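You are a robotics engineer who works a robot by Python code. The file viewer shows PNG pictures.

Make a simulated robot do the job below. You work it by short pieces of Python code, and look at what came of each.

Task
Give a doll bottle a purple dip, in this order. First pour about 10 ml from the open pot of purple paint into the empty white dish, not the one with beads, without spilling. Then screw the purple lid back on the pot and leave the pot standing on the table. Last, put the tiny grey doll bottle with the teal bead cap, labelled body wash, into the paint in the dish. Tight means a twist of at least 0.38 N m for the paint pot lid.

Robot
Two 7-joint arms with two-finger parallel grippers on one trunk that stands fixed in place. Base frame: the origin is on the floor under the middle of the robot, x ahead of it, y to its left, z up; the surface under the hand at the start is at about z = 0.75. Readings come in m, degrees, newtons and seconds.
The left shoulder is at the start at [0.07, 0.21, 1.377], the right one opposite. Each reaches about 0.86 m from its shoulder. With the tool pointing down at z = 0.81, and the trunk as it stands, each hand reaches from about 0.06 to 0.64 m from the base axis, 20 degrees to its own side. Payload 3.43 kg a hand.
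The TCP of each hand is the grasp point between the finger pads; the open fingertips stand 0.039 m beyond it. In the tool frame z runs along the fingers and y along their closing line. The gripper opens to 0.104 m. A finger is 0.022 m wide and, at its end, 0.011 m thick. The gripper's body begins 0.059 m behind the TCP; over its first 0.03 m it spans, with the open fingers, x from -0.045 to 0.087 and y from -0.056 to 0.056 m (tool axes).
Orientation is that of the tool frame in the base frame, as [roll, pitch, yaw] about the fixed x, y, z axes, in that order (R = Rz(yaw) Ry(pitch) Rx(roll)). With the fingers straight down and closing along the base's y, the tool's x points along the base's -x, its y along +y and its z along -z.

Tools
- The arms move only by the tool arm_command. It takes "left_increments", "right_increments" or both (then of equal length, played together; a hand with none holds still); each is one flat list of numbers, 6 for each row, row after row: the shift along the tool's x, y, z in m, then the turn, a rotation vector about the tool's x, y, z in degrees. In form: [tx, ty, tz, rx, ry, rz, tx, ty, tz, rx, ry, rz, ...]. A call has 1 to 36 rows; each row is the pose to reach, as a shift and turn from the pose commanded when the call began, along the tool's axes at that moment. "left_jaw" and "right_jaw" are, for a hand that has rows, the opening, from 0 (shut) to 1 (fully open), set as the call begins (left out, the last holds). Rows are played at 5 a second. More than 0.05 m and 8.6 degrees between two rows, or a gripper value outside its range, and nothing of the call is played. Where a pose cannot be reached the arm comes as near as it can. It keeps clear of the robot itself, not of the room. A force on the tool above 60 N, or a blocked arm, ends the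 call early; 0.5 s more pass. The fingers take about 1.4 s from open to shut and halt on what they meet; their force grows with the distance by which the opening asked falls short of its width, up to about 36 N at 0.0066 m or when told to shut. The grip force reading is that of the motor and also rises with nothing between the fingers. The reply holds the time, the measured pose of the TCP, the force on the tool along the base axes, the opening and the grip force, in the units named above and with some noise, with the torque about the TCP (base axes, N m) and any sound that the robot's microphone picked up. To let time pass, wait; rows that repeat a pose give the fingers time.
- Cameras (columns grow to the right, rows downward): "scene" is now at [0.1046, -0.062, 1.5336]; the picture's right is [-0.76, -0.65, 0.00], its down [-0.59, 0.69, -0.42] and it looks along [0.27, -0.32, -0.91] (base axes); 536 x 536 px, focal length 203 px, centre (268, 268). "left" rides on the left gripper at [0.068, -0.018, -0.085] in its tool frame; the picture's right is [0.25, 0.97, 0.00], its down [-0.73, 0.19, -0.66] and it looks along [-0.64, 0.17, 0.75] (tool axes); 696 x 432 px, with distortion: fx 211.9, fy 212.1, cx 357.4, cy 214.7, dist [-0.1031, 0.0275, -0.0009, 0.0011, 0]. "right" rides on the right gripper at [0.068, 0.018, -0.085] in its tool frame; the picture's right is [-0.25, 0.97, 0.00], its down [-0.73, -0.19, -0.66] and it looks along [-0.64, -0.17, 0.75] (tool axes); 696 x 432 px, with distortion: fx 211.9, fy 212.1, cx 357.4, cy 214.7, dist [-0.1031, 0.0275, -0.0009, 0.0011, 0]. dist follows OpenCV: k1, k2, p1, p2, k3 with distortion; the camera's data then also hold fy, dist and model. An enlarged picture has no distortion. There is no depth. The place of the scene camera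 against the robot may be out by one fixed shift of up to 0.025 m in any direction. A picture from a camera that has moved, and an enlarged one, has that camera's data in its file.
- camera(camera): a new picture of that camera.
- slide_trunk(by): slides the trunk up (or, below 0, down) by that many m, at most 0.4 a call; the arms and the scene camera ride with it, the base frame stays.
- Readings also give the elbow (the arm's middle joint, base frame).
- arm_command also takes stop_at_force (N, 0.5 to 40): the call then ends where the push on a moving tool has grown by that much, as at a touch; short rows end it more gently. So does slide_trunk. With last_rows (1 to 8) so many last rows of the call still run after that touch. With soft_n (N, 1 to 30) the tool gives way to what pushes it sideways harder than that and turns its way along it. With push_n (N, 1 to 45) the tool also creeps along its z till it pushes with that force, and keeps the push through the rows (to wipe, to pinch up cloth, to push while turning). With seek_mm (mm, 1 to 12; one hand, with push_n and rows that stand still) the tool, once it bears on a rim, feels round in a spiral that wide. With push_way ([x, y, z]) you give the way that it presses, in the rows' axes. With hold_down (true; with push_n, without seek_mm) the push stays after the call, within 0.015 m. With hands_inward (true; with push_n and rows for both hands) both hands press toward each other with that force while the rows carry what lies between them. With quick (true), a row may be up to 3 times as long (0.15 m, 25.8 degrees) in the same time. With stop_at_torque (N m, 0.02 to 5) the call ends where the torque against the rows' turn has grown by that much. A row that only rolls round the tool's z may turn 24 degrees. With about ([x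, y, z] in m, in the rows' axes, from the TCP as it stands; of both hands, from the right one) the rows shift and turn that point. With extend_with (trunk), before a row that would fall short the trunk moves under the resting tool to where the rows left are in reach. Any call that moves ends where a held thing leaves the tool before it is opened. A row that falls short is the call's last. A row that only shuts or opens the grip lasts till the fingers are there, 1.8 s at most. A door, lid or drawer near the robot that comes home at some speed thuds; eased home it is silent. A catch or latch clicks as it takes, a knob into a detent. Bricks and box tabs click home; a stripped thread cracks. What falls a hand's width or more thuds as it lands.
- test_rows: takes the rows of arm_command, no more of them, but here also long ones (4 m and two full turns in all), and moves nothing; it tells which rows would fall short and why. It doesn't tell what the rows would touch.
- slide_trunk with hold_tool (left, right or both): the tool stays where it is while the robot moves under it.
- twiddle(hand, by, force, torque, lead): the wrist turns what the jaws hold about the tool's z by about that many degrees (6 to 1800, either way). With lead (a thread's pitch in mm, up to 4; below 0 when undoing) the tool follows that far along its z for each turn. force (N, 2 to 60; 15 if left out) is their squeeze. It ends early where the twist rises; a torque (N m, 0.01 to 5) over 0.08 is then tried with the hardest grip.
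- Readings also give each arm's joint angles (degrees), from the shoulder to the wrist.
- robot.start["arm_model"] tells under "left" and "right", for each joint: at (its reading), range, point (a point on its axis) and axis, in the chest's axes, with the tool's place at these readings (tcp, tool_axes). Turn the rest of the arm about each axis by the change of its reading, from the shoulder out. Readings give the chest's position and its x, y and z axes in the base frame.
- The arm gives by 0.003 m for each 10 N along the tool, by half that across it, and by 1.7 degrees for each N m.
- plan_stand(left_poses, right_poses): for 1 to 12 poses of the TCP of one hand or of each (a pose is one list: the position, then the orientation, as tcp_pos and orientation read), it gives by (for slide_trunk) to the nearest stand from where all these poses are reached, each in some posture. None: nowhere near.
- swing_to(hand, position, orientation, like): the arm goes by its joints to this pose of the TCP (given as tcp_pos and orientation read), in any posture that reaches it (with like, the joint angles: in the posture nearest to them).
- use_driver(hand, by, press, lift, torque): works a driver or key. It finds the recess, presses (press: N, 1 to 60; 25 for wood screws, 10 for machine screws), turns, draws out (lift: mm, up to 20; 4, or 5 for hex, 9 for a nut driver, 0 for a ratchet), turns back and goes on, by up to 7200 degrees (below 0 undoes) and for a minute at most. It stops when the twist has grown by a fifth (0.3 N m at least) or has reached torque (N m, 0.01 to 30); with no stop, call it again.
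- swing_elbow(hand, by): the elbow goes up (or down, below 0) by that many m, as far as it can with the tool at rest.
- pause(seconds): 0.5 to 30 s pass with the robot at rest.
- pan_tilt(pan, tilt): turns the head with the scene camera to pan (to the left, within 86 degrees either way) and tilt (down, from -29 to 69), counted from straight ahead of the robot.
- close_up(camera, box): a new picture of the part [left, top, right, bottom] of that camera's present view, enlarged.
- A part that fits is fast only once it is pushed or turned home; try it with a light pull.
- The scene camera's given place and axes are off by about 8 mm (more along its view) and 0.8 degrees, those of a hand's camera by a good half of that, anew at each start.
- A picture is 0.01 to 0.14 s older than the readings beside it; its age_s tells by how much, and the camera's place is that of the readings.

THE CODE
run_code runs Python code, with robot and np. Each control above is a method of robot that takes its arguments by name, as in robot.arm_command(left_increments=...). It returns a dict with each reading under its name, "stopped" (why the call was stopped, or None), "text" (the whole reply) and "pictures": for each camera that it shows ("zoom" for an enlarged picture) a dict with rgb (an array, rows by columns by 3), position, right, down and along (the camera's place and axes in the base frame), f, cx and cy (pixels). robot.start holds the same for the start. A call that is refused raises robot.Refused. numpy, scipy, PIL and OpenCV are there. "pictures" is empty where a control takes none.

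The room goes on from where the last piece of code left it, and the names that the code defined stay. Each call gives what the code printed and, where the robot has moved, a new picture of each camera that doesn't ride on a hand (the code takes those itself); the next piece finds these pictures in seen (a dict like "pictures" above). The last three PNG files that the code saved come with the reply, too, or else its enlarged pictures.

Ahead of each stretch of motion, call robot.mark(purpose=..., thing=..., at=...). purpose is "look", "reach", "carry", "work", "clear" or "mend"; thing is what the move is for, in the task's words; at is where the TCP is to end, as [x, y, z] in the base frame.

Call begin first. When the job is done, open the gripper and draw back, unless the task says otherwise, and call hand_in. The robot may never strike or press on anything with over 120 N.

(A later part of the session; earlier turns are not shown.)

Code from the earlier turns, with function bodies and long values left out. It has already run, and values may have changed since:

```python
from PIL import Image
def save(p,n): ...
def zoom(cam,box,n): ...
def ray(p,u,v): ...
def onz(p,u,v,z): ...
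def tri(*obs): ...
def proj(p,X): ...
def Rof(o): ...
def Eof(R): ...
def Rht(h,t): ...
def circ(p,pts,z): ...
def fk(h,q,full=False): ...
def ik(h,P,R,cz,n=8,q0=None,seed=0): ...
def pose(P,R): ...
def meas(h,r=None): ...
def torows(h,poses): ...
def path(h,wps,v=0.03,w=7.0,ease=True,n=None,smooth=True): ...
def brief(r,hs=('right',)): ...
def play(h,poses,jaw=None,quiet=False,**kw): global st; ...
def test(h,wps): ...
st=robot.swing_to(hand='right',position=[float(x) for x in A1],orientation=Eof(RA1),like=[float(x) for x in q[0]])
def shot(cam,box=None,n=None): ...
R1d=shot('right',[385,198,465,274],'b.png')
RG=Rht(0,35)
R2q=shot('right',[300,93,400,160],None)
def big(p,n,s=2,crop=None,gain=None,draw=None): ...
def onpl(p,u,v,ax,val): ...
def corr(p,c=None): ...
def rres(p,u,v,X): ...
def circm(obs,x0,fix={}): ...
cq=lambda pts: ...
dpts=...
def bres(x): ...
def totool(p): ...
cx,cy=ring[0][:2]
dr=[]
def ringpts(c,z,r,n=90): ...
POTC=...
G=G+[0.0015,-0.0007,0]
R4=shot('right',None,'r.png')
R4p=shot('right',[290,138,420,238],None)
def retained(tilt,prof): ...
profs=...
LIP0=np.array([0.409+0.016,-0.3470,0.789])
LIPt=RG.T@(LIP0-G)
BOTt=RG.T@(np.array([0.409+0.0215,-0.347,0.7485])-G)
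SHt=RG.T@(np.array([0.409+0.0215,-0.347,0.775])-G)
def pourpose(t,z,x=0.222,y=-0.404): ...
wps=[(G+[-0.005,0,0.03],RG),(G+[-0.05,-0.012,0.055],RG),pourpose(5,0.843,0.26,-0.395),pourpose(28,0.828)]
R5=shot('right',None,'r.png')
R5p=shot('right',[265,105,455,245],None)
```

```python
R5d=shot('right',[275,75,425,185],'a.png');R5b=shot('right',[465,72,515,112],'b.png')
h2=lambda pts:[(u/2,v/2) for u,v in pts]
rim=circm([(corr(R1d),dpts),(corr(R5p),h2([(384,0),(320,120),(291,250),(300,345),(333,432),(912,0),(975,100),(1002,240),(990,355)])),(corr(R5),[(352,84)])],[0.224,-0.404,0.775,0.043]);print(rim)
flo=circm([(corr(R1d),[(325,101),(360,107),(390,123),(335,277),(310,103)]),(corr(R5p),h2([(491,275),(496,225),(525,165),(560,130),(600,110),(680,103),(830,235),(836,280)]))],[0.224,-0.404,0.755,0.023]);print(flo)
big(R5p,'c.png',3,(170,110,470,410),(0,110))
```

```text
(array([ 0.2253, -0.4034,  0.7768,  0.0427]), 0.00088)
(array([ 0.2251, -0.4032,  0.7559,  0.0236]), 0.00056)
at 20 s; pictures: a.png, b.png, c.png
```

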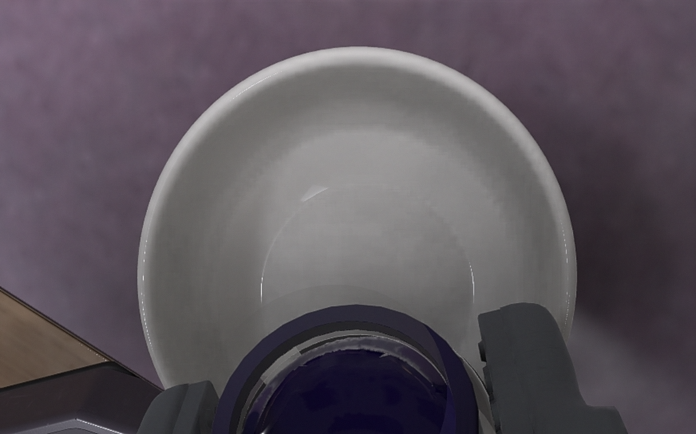

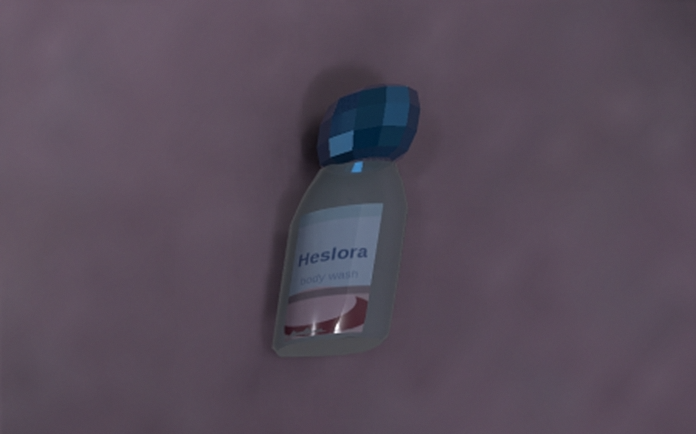

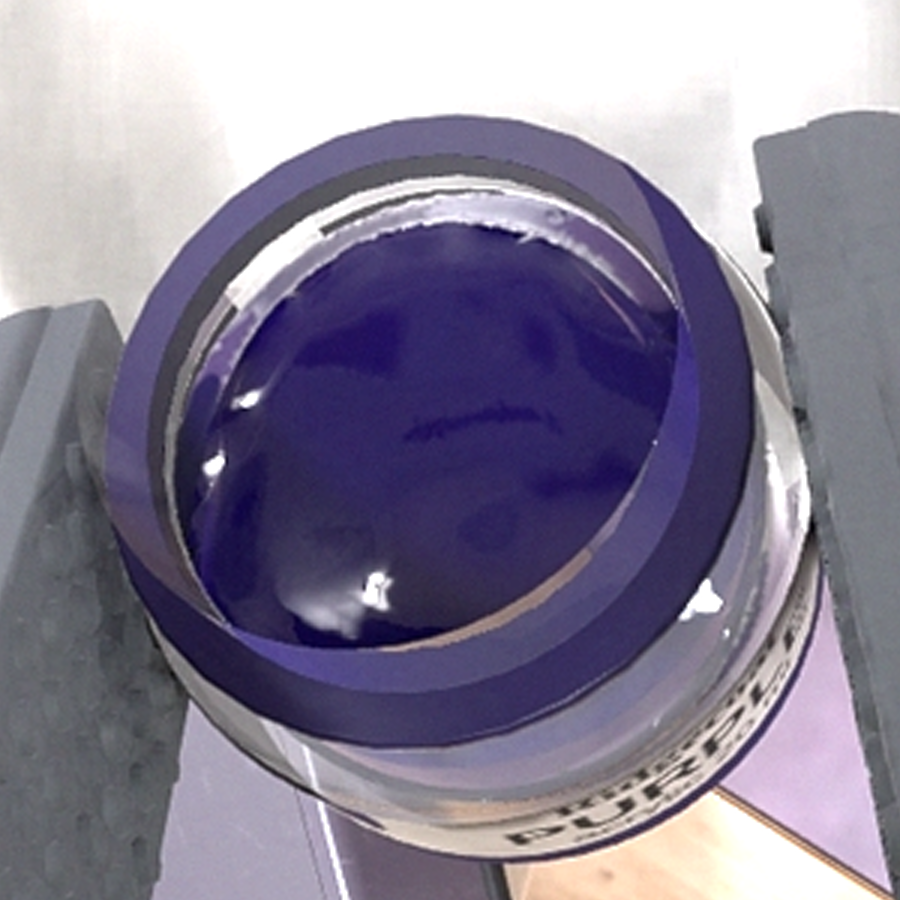

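```python
def pp(t): return pourpose(t,float(np.interp(t,[0,28,40,50,60,70,120],[0.838,0.826,0.814,0.806,0.801,0.798,0.798])),0.226,-0.4035)
robot.mark(purpose='work',thing='pour purple paint into the empty white dish',at=[float(x) for x in pp(65)[0]])
play('right',path('right',[pp(40),pp(50)],v=0.01,w=2.5))
BOX=[275,105,445,245]
def strip(ps,n,gain=(0,170)):
    im=np.concatenate([p['rgb'][:,130:570] for p in ps],1).astype(float)
    Image.fromarray(np.clip((im-gain[0])*255/(gain[1]-gain[0]),0,255).astype(np.uint8)).resize((int(im.shape[1]*1.5),int(im.shape[0]*1.5)),Image.BICUBIC).save(n)
a=shot('right',BOX);st=robot.pause(seconds=1.5);b=shot('right',BOX);strip([a,b],'a.png');print(st['clock'])
```

```text
t 22.1 stopped: None
right [0.2003, -0.4036, 0.8232] [-179.7, -4.9, -0.2] F [-0.2, 0.2, 0.0] T [-0.02, 0.0, -0.01] w 0.0422 g 20.9 q [-4.9, 74.5, -57.2, 111.4, -26.6, -34.6, -83.0] elbow [0.076, -0.5433, 1.2563]
chest [0.0029, -0.0036, 1.378] ["right joints allow a turn about the tool's z of: [260.0, -90.0]"]
23.8
at 24 s; pictures: scene, a.png
```

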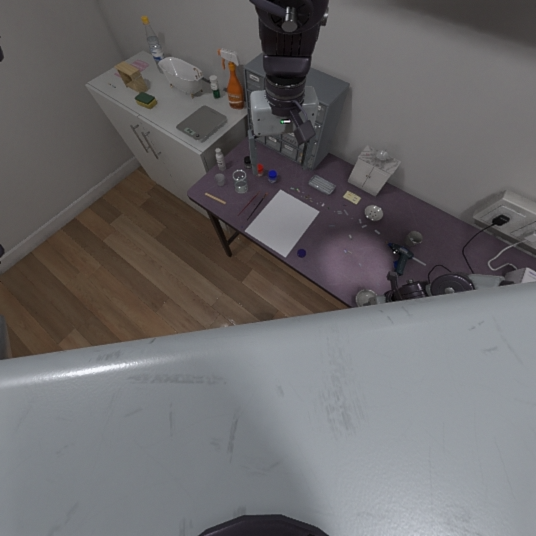

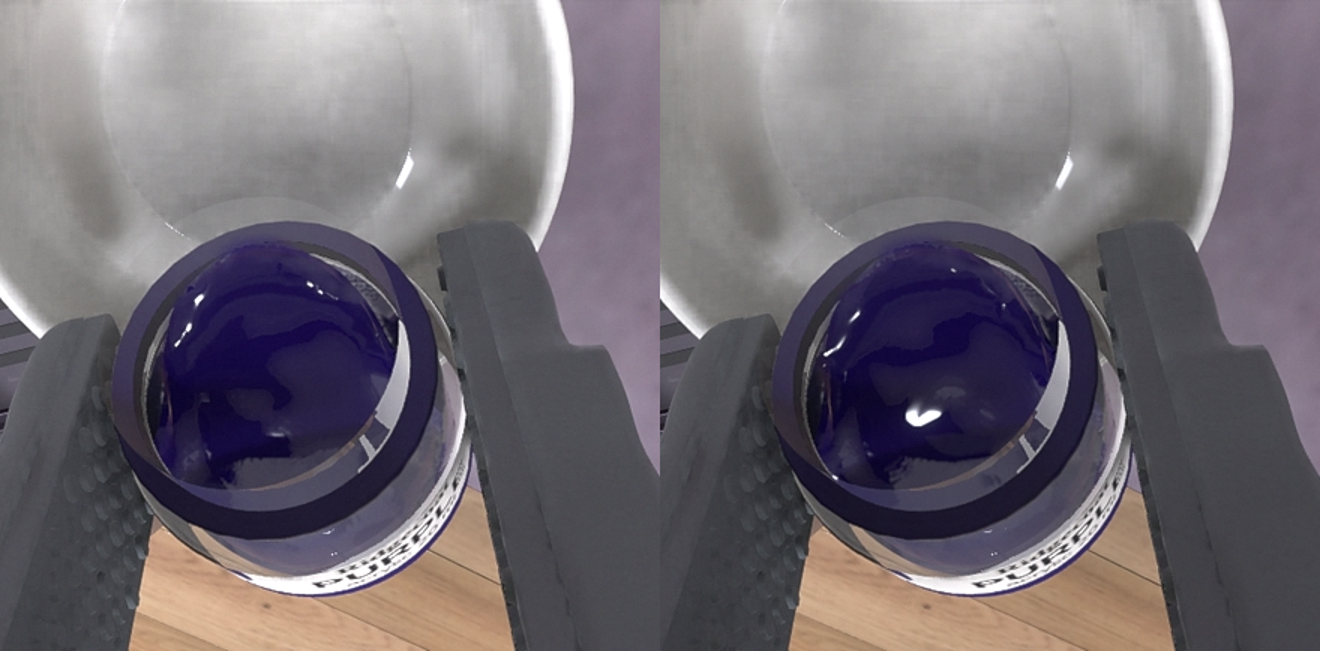

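```python
play('right',[pp(t) for t in np.linspace(51,60,7)])
a=shot('right',BOX);st=robot.pause(seconds=1.0);b=shot('right',BOX);strip([a,b],'a.png');print(st['clock']);P60=b
```

```text
t 28.1 stopped: None
right [0.2047, -0.4036, 0.8208] [-179.8, 5.1, -0.1] F [0.2, 0.3, -0.5] T [-0.02, -0.03, 0.01] w 0.0422 g 20.5 q [4.4, 70.2, -55.7, 106.9, -50.0, -31.0, -73.0] elbow [0.0992, -0.5344, 1.2358]
chest [0.0031, -0.0036, 1.378] ["right joints allow a turn about the tool's z of: [250.0, -100.0]"]
29.3
at 29 s; pictures: scene, a.png
```

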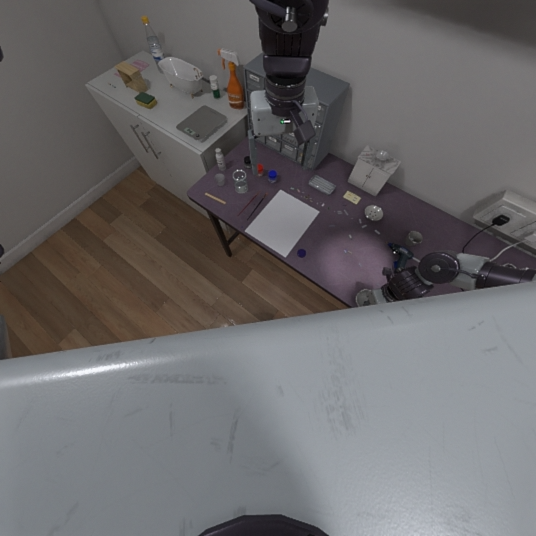

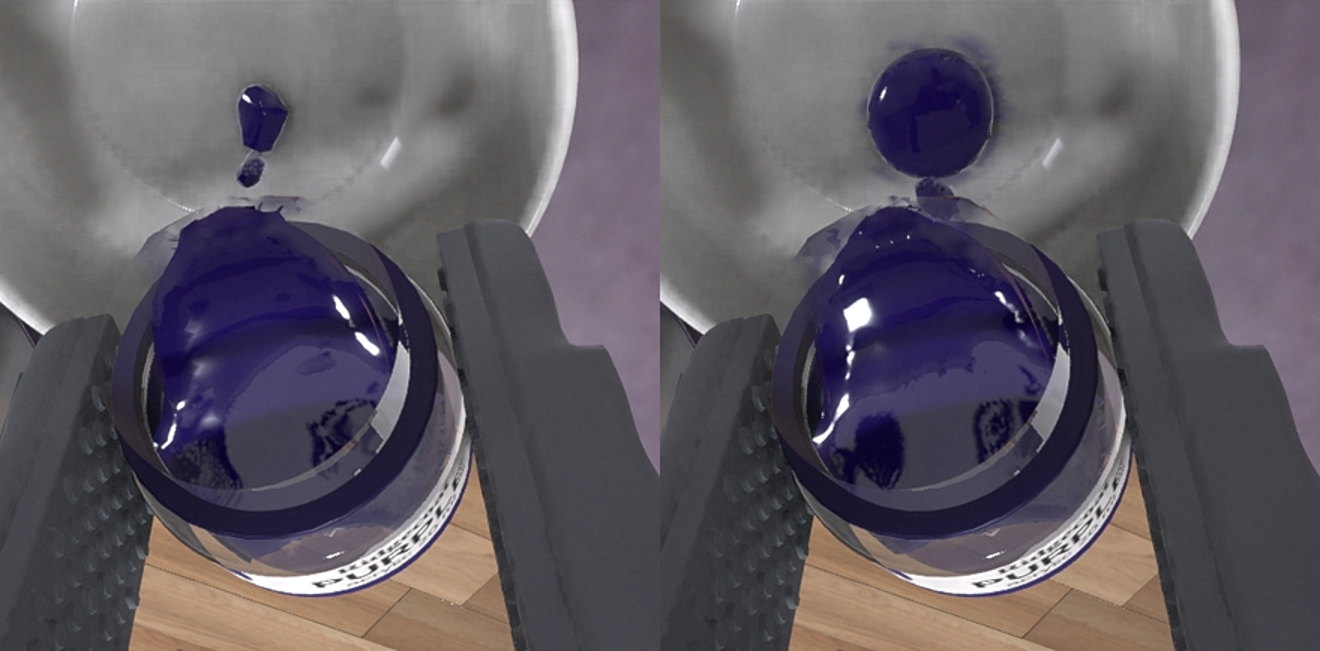

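```python
P60b=shot('right',[240,70,470,240],None);big(P60b,'a.png',2,None,(0,190))
lev=circm([(corr(R2q),cq(POTC[4][1])),(corr(R4p),h2([(700,188),(620,197),(545,231),(460,300),(415,400),(415,490),(440,575),(790,212)]))],[0.409,-0.3468,0.77,0.018],{0:0.4088,1:-0.3468});print('level',lev)
for r_ in (0.018,0.0185,0.019,0.0195):
    print(r_,circm([(corr(R2q),cq(POTC[4][1]))],[0.409,-0.3465,0.77,0.018],{0:cx,1:cy,3:r_}),circm([(corr(R2q),cq([(240,470),(290,420),(350,385),(440,362),(505,368)]))],[0.409,-0.3465,0.75,0.018],{0:cx,1:cy,3:r_}))
print(circm([(corr(R2q),cq(POTC[4][1]+[(617,400),(600,490),(540,585),(440,655),(330,677),(240,660)]))],[0.409,-0.3465,0.77,0.018],{0:cx,1:cy}))
for rl in (15.5,14,13,12,11):
    p=[(2.5,18.8),(26,18.8),(31,rl),(40.5,rl)];print(rl,[(t,round(float(retained(t,p)),1)) for t in (57,60,65,70,73,76,79,82)])
```

```text
level (array([ 0.4088, -0.3468,  0.7724,  0.0168]), 0.00067)
0.018 (array([ 0.4091, -0.3465,  0.7705,  0.018 ]), 0.00028) (array([ 0.4091, -0.3465,  0.7549,  0.018 ]), 0.0003)
0.0185 (array([ 0.4091, -0.3465,  0.7699,  0.0185]), 0.0003) (array([ 0.4091, -0.3465,  0.7542,  0.0185]), 0.00026)
0.019 (array([ 0.4091, -0.3465,  0.7692,  0.019 ]), 0.00049) (array([ 0.4091, -0.3465,  0.7536,  0.019 ]), 0.00022)
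0.0195 (array([ 0.4091, -0.3465,  0.7686,  0.0195]), 0.00066) (array([ 0.4091, -0.3465,  0.7529,  0.0195]), 0.00029)
(array([ 0.4091, -0.3465,  0.7694,  0.0188]), 0.00073)
15.5 [(57, 15.8), (60, 14.0), (65, 11.2), (70, 8.7), (73, 7.3), (76, 6.0), (79, 4.8), (82, 3.6)]
14 [(57, 17.2), (60, 15.4), (65, 12.6), (70, 10.0), (73, 8.6), (76, 7.2), (79, 6.0), (82, 4.8)]
13 [(57, 18.1), (60, 16.3), (65, 13.5), (70, 10.9), (73, 9.5), (76, 8.1), (79, 6.8), (82, 5.6)]
12 [(57, 19.0), (60, 17.2), (65, 14.4), (70, 11.8), (73, 10.4), (76, 9.0), (79, 7.7), (82, 6.4)]
11 [(57, 19.8), (60, 18.1), (65, 15.4), (70, 12.8), (73, 11.3), (76, 9.9), (79, 8.6), (82, 7.3)]
at 32 s; pictures: a.png
```

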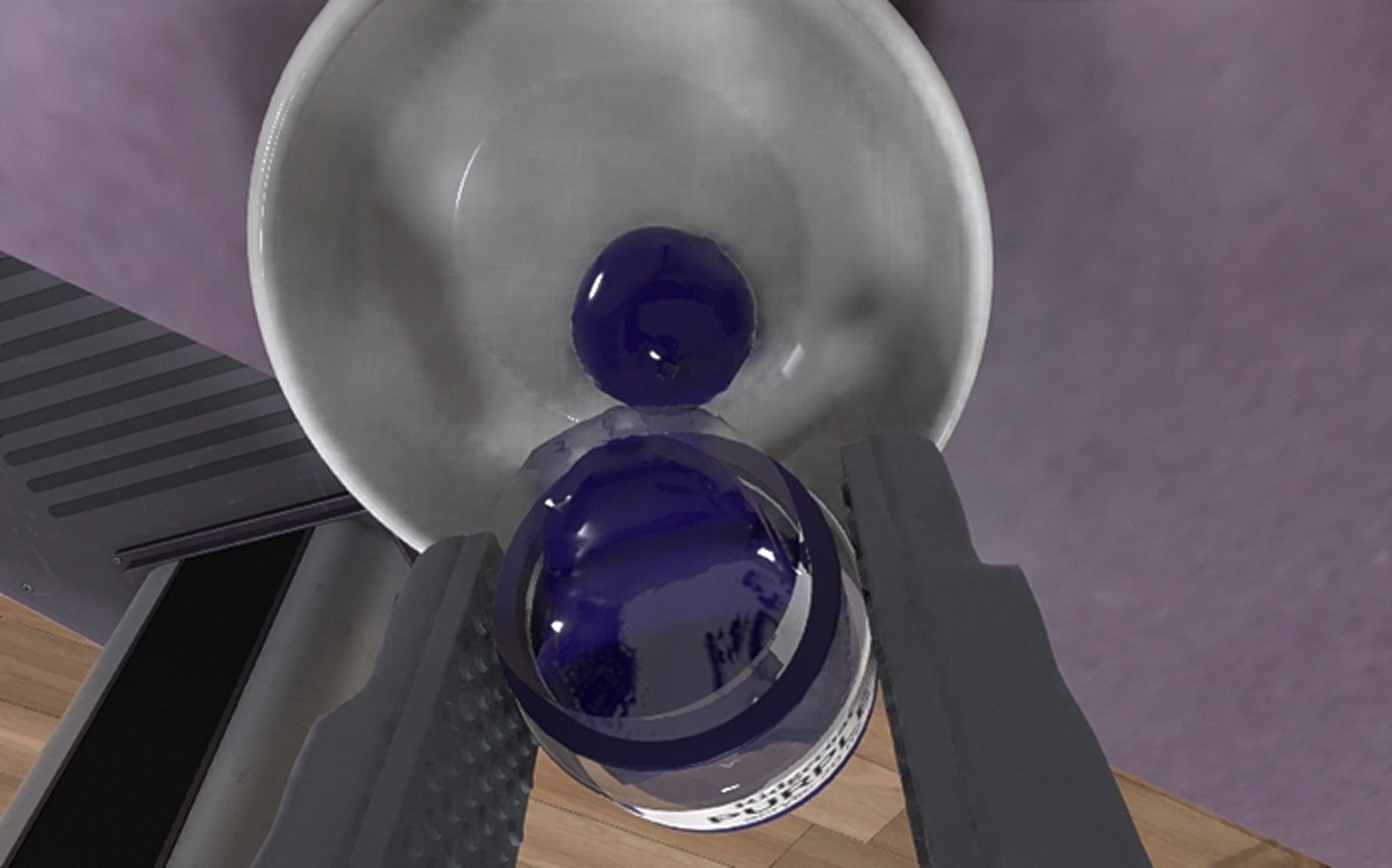

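```python
test('right',[pp(65),pp(70),pp(76),pp(82)])
play('right',[pp(t) for t in np.linspace(61,72,12)])
BOX=[240,70,470,240]
a=shot('right',BOX);st=robot.pause(seconds=1.5);b=shot('right',BOX);strip([a,b],'a.png');print(st['clock']);P72=b
```

```text
every row is in reach
t 36.9 stopped: None
right [0.2075, -0.4037, 0.8213] [179.8, 17.3, -0.2] F [0.5, -0.4, 0.3] T [0.02, -0.02, 0.01] w 0.0422 g 20.8 q [14.8, 63.2, -56.4, 97.7, -71.7, -25.3, -66.9] elbow [0.1339, -0.5144, 1.2045]
chest [0.004, -0.0034, 1.3766] ["right joints allow a turn about the tool's z of: [240.0, -110.0]"]
38.6
at 39 s; pictures: scene, a.png
```

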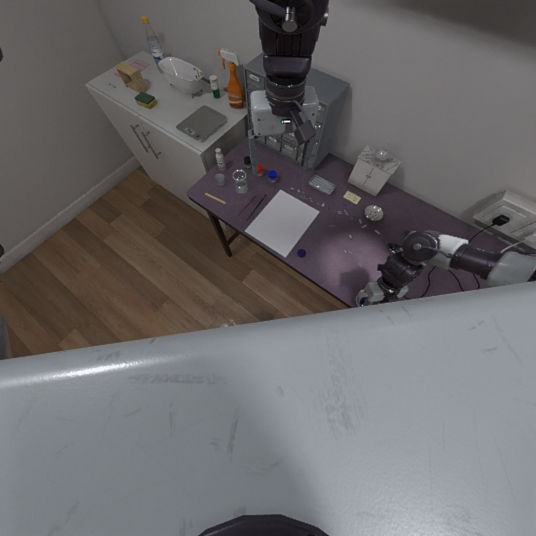

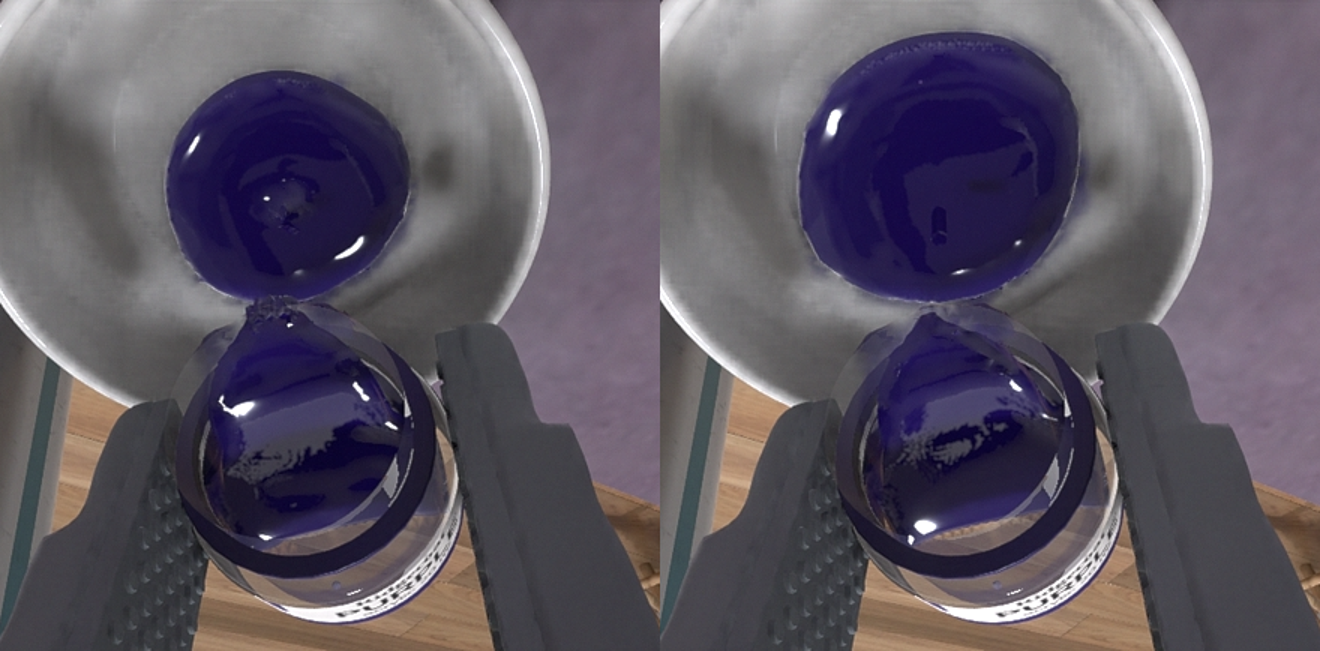

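```python
P72b=shot('right',[285,135,425,240],None);P72c=shot('right',[240,50,470,220],'b.png')
CT=lambda p:corr(totool(p))
# pot frame in the tool, from the ring seen at the grasp
def potcam(p,tilt0=35):
    q=CT(p);R=Rht(0,tilt0);q=dict(q)
    for k in ('position','right','down','along'): q[k]=R@q[k]
    return q
rp=h2([(665,114),(800,145),(905,235),(950,390),(920,520),(800,665),(640,718),(480,680),(370,570),(334,440),(390,260),(520,150)])
rg_=circm([(potcam(R4p),rp)],[0.012,0,0,0.019],{3:0.0190});print(rg_)
rg_=circm([(potcam(R4p),rp)],[0.012,0,0,0.019],{1:0.0});print(rg_)
PO=np.array([rg_[0][0],0,rg_[0][2]-0.0305])
def surf(tilt,V,prof):
    zs=np.linspace(prof[0][0],prof[-1][0],120);rs=np.interp(zs,*zip(*prof));t=np.radians(tilt)
    from scipy.optimize import brentq
    def vol(d):
        c=np.clip((zs*np.cos(t)-d)/np.sin(t)/rs,-1,1);return np.trapezoid(rs**2*(np.arccos(c)-c*np.sqrt(1-c*c)),zs)/1000
    d=brentq(lambda d:vol(d)-V,-40,60);x=(zs*np.cos(t)-d)/np.sin(t);ok=np.abs(x)<rs;y=np.sqrt(rs[ok]**2-x[ok]**2)
    pts=np.r_[np.c_[x[ok],y,zs[ok]],np.c_[x[ok],-y,zs[ok]]]
    if ok[0]: pts=np.r_[pts,np.c_[np.full(60,x[0]),np.linspace(-y[0],y[0],60),np.full(60,zs[0])]]
    return pts/1000+PO
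prof=[(4.5,18.8),(26,18.8),(31,15.5),(40.5,15.5)]
big(potcam(P72b),'a.png',2,None,(0,150),[(surf(72.3,V,prof),c) for V,c in ((6,(255,0,0)),(8,(255,255,0)),(10,(0,255,0)))])
```

```text
(array([ 0.0127,  0.0003, -0.0006,  0.019 ]), 0.00029)
(array([0.012 , 0.    , 0.0008, 0.0187]), 0.00029)
at 41 s; pictures: b.png, a.png
```

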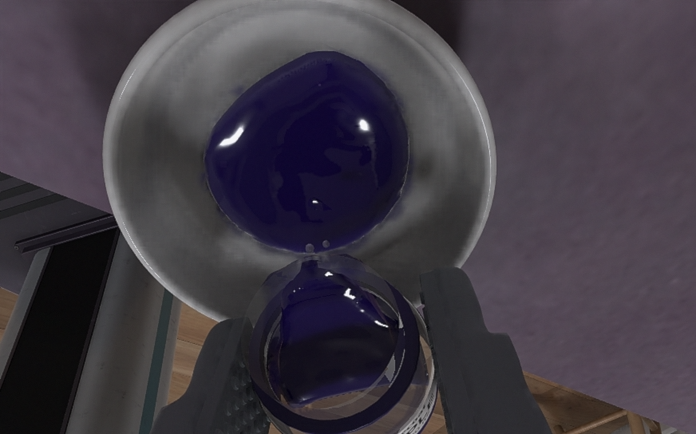

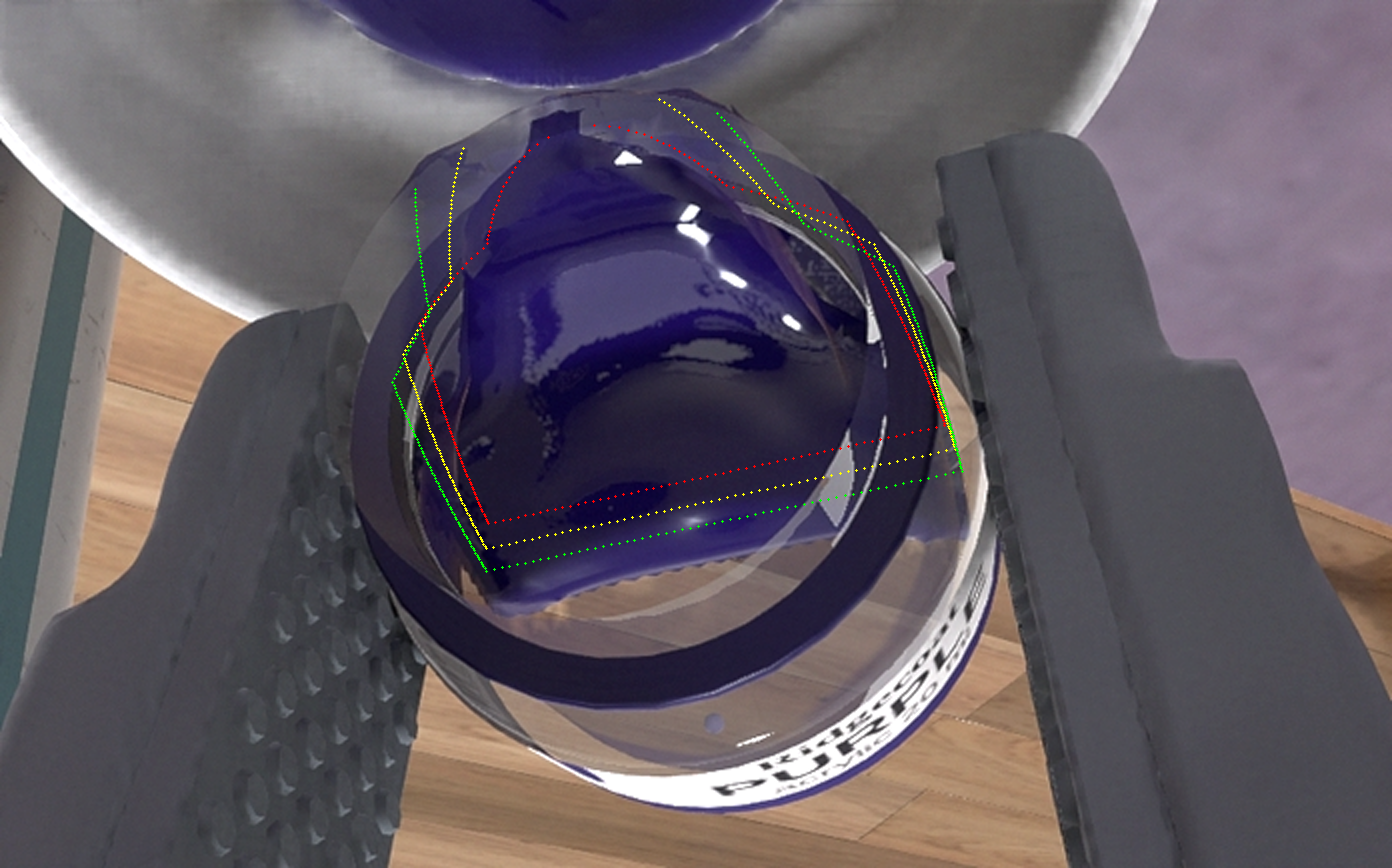

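```python
play('right',[pp(t) for t in np.linspace(73,77.3,5)])
a=shot('right',BOX);st=robot.pause(seconds=1.5);b=shot('right',BOX);strip([a,b],'a.png');print(st['clock']);P77=b
```

```text
t 44.8 stopped: None
right [0.2105, -0.4052, 0.8237] [179.8, 22.2, -0.2] F [0.0, 0.5, -0.8] T [-0.01, 0.0, -0.01] w 0.0422 g 21.2 q [22.7, 61.5, -63.9, 93.6, -75.9, -20.9, -65.0] elbow [0.1552, -0.5064, 1.2046]
chest [0.0039, -0.0035, 1.3762] ["right joints allow a turn about the tool's z of: [240.0, -110.0]"]
46.5
at 47 s; pictures: scene, a.png
```

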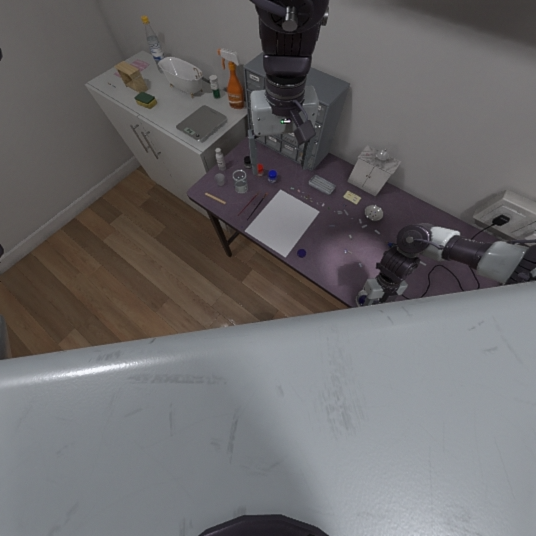

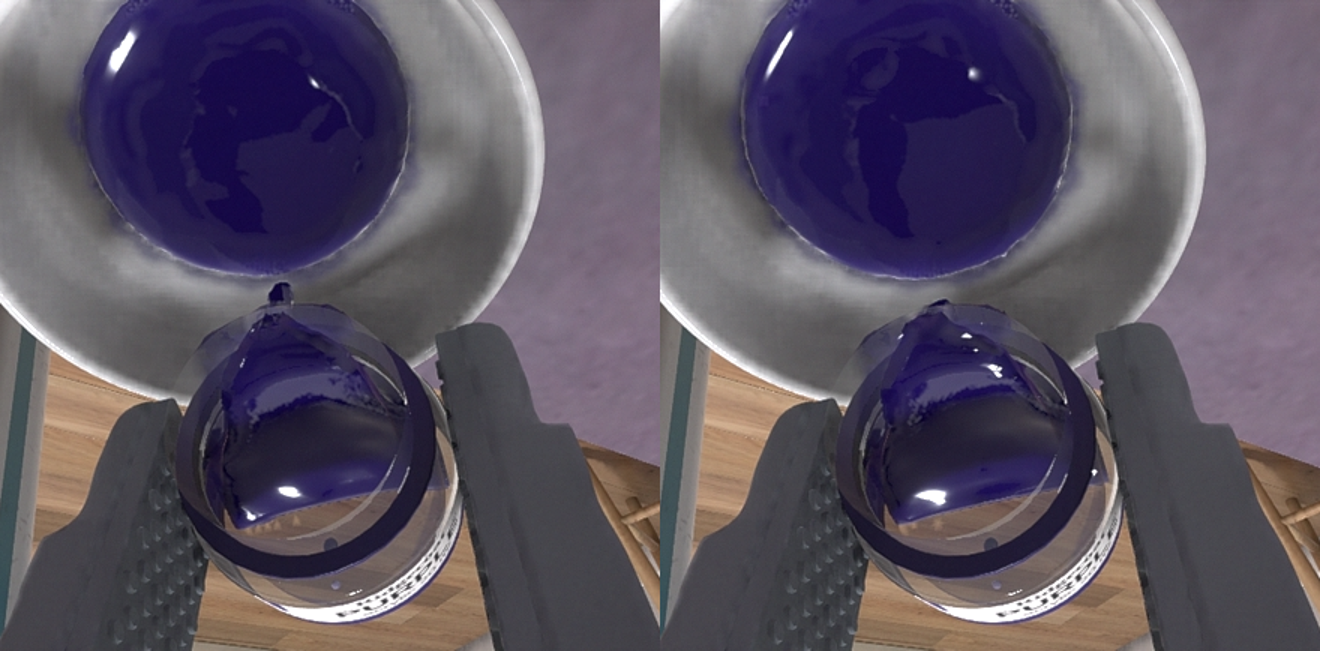

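```python
P77b=shot('right',[285,135,425,240],None);P77c=shot('right',[240,40,470,210],'b.png')
big(potcam(P77b),'a.png',2,(140,20,560,434),(0,150),[(surf(77.2,V,prof),c) for V,c in ((6,(255,0,0)),(8,(255,255,0)),(10,(0,255,0)),(12,(0,255,255)))])
big(potcam(P60),'c.png',3,(170,110,470,410),(0,150),[(surf(60.1,V,prof),c) for V,c in ((14,(255,0,0)),(17,(255,255,0)),(20,(0,255,0)))])
```

```text
at 47 s; pictures: b.png, a.png, c.png
```

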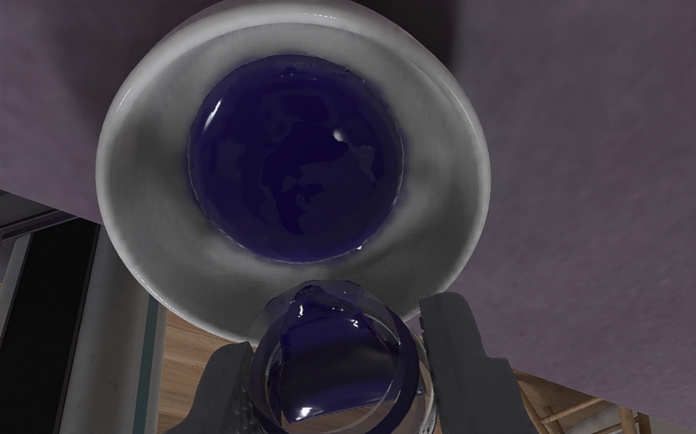

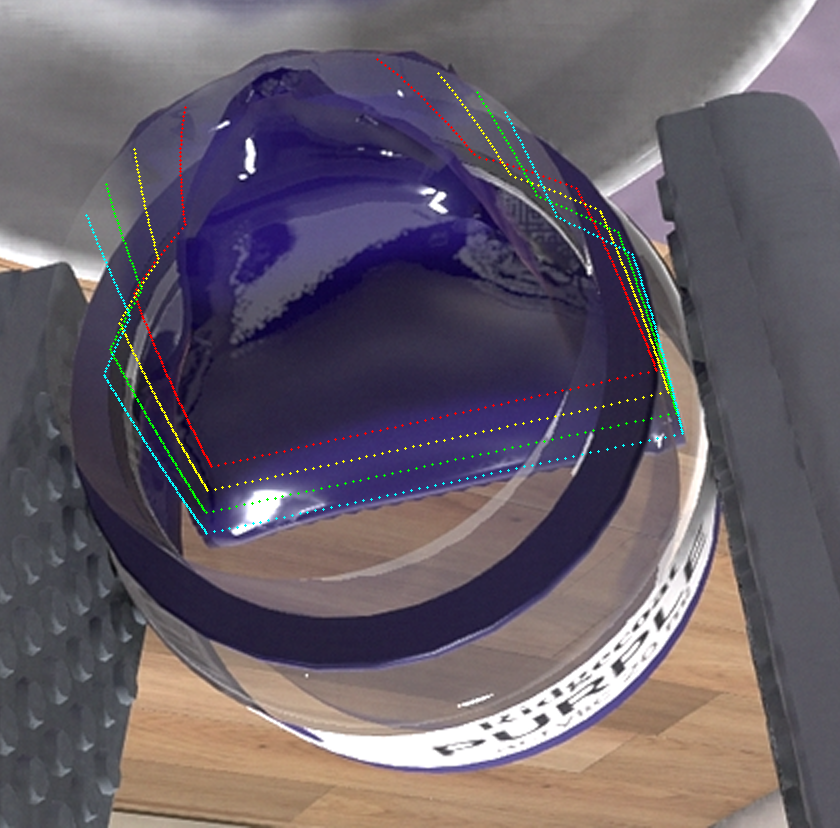

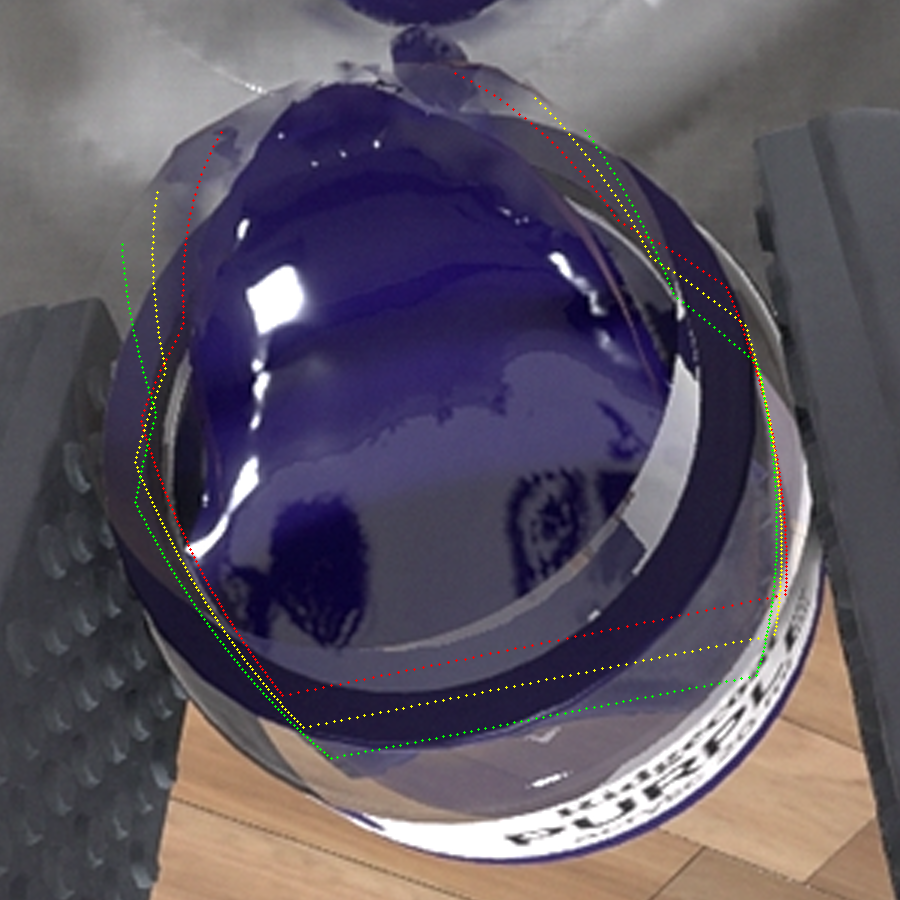

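```python
edges={60.1:(P60,(170+520/3,110+722/3)),72.3:(P72b,(700/2,562/2)),77.2:(P77b,(140+430/2,20+488/2))}
for zf in (1,2,3,4,5):
    o=[]
    for t,(p,uv) in edges.items():
        X=(onz(potcam(p),*uv,PO[2]+zf/1000)-PO)*1000
        pr=[(zf,18.8),(26,18.8),(31,15.5),(40.5,15.5)];zs=np.linspace(zf,40.5,200);rs=np.interp(zs,*zip(*pr))
        c=np.clip((X[0]+(zs-zf)/np.tan(np.radians(t)))/rs,-1,1);V=np.trapezoid(rs**2*(np.arccos(c)-c*np.sqrt(1-c*c)),zs)/1000
        o.append((t,round(X[0],1),round(X[0]+(40.5-zf)/np.tan(np.radians(t)),1),round(V,1)))
    print(zf,np.array(o).tolist(),'V0',round(np.pi*18.8**2*(21-zf)/1000,1))
print(circm([(corr(P77c),[(290,53),(360,73),(398,125),(403,175),(375,235),(300,264),(230,243),(190,180),(198,115),(235,70)])],[0.225,-0.403,0.758,0.025],{2:0.758}))
print(circm([(corr(P77c),[(290,53),(360,73),(398,125),(403,175),(375,235),(300,264),(230,243),(190,180),(198,115),(235,70)])],[0.225,-0.403,0.758,0.025],{0:0.2253}))
print(circm([(corr(P77c),[(96,170),(120,85),(185,18),(360,5),(450,75),(491,180),(465,265),(140,275),(220,335)])],[0.225,-0.403,0.777,0.04],{2:0.7768}))
# table edge
E=np.array([onz(corr(R5),*uv,0.7485) for uv in [(100,55),(200,113),(280,162)]]+[onz(corr(R4),*uv,0.7485) for uv in [(100,183),(190,307)]]);print(E)
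```

```text
1 [[60.1, -10.9, 11.9, 19.8], [72.3, -0.7, 11.9, 12.6], [77.2, 1.9, 10.8, 11.4]] V0 22.2
2 [[60.1, -11.1, 11.0, 19.9], [72.3, -1.1, 11.2, 12.9], [77.2, 1.5, 10.3, 11.7]] V0 21.1
3 [[60.1, -11.4, 10.2, 20.0], [72.3, -1.4, 10.6, 13.1], [77.2, 1.2, 9.7, 11.9]] V0 20.0
4 [[60.1, -11.6, 9.4, 20.0], [72.3, -1.7, 9.9, 13.3], [77.2, 0.8, 9.1, 12.1]] V0 18.9
5 [[60.1, -11.9, 8.6, 20.1], [72.3, -2.1, 9.3, 13.5], [77.2, 0.4, 8.5, 12.3]] V0 17.8
(array([ 0.222 , -0.403 ,  0.758 ,  0.0271]), 0.00061)
(array([ 0.2253, -0.4039,  0.763 ,  0.0259]), 0.00058)
(array([ 0.222 , -0.4032,  0.7768,  0.0434]), 0.00072)
[[ 0.3673 -0.1881  0.7485]
 [ 0.2939 -0.2684  0.7485]
 [ 0.2304 -0.3341  0.7485]
 [ 0.4862 -0.0772  0.7485]
 [ 0.3536 -0.2084  0.7485]]
at 47 s; pictures: none, as the robot has not moved
```

```python
play('right',[pp(t) for t in (78.2,79.0,79.7)]+[pp(79.7)]*9,quiet=True)
P80=shot('right',[285,135,425,240],None);P80c=shot('right',[240,30,470,200],'b.png');brief(st)
play('right',path('right',[pp(70),pp(60),pp(50),pp(40),pp(28),pourpose(0,0.838,0.232,-0.402)],v=0.012,w=5))
big(potcam(P80),'a.png',2,(140,20,560,434),(0,150),[(surf(79.7,V,prof),c) for V,c in ((6,(255,0,0)),(8,(255,255,0)),(10,(0,255,0)),(12,(0,255,255)))])
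R6=shot('right',None,'r.png')
```

```text
t 49.4 stopped: None
right [0.2121, -0.4046, 0.8236] [-179.8, 24.7, -0.1] F [0.0, 0.6, 0.3] T [0.01, 0.03, -0.01] w 0.0422 g 21.1 q [28.7, 60.8, -71.8, 91.5, -75.4, -17.2, -64.3] elbow [0.1753, -0.5067, 1.2106]
chest [0.004, -0.0033, 1.3763] ["right joints allow a turn about the tool's z of: [240.0, -110.0]"]
t 53.5 stopped: None
right [0.2037, -0.4008, 0.8286] [179.8, -55.0, 0.2] F [0.5, -0.1, 0.7] T [-0.01, 0.0, -0.02] w 0.0422 g 20.8 q [-20.8, 60.0, -78.5, 93.1, 66.8, -8.3, -122.3] elbow [0.002, -0.5044, 1.1852]
chest [0.0028, -0.0042, 1.3764] ["right joints allow a turn about the tool's z of: [350.0, -50.0]"]
at 54 s; pictures: scene, b.png, a.png, r.png
```

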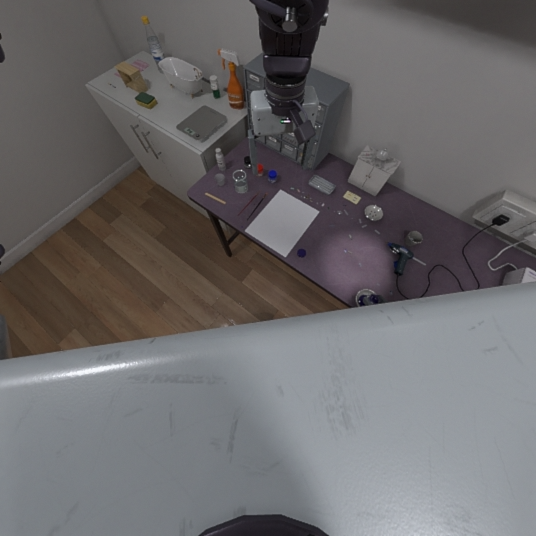

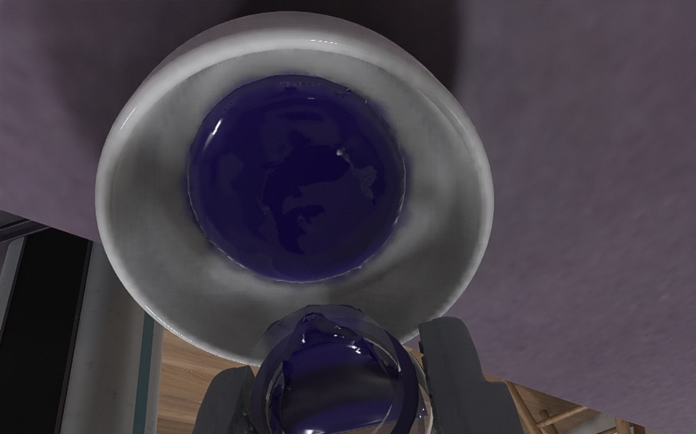

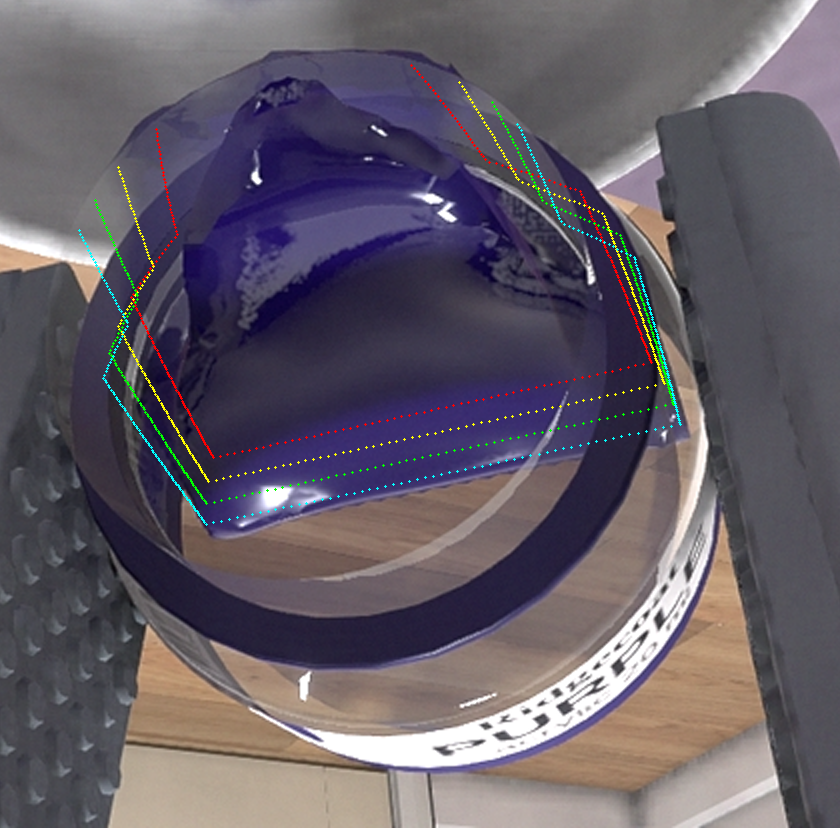

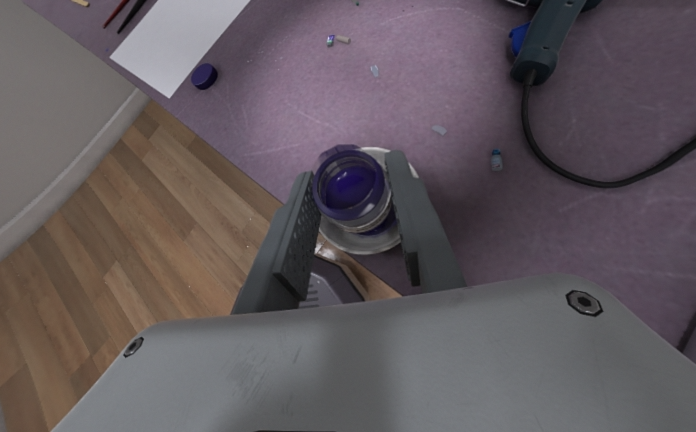

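```python
R6p=shot('right',[290,138,420,238],None)
lv=lambda z:ringpts(PO,PO[2]+z/1000,0.0188)
big(potcam(R6p),'a.png',3,(130,10,540,434),(0,150),[(lv(21),(255,0,0)),(lv(16),(255,255,0)),(lv(11),(0,255,0)),(lv(3),(0,255,255))])
big(potcam(R4p),'b.png',3,(130,10,540,434),(0,150),[(lv(21),(255,0,0)),(lv(16),(255,255,0)),(lv(11),(0,255,0)),(lv(3),(0,255,255))])
S6=shot('scene',[350,280,386,316],None);big(S6,'c.png',2,None,(0,200))
```

```text
at 54 s; pictures: a.png, b.png, c.png
```

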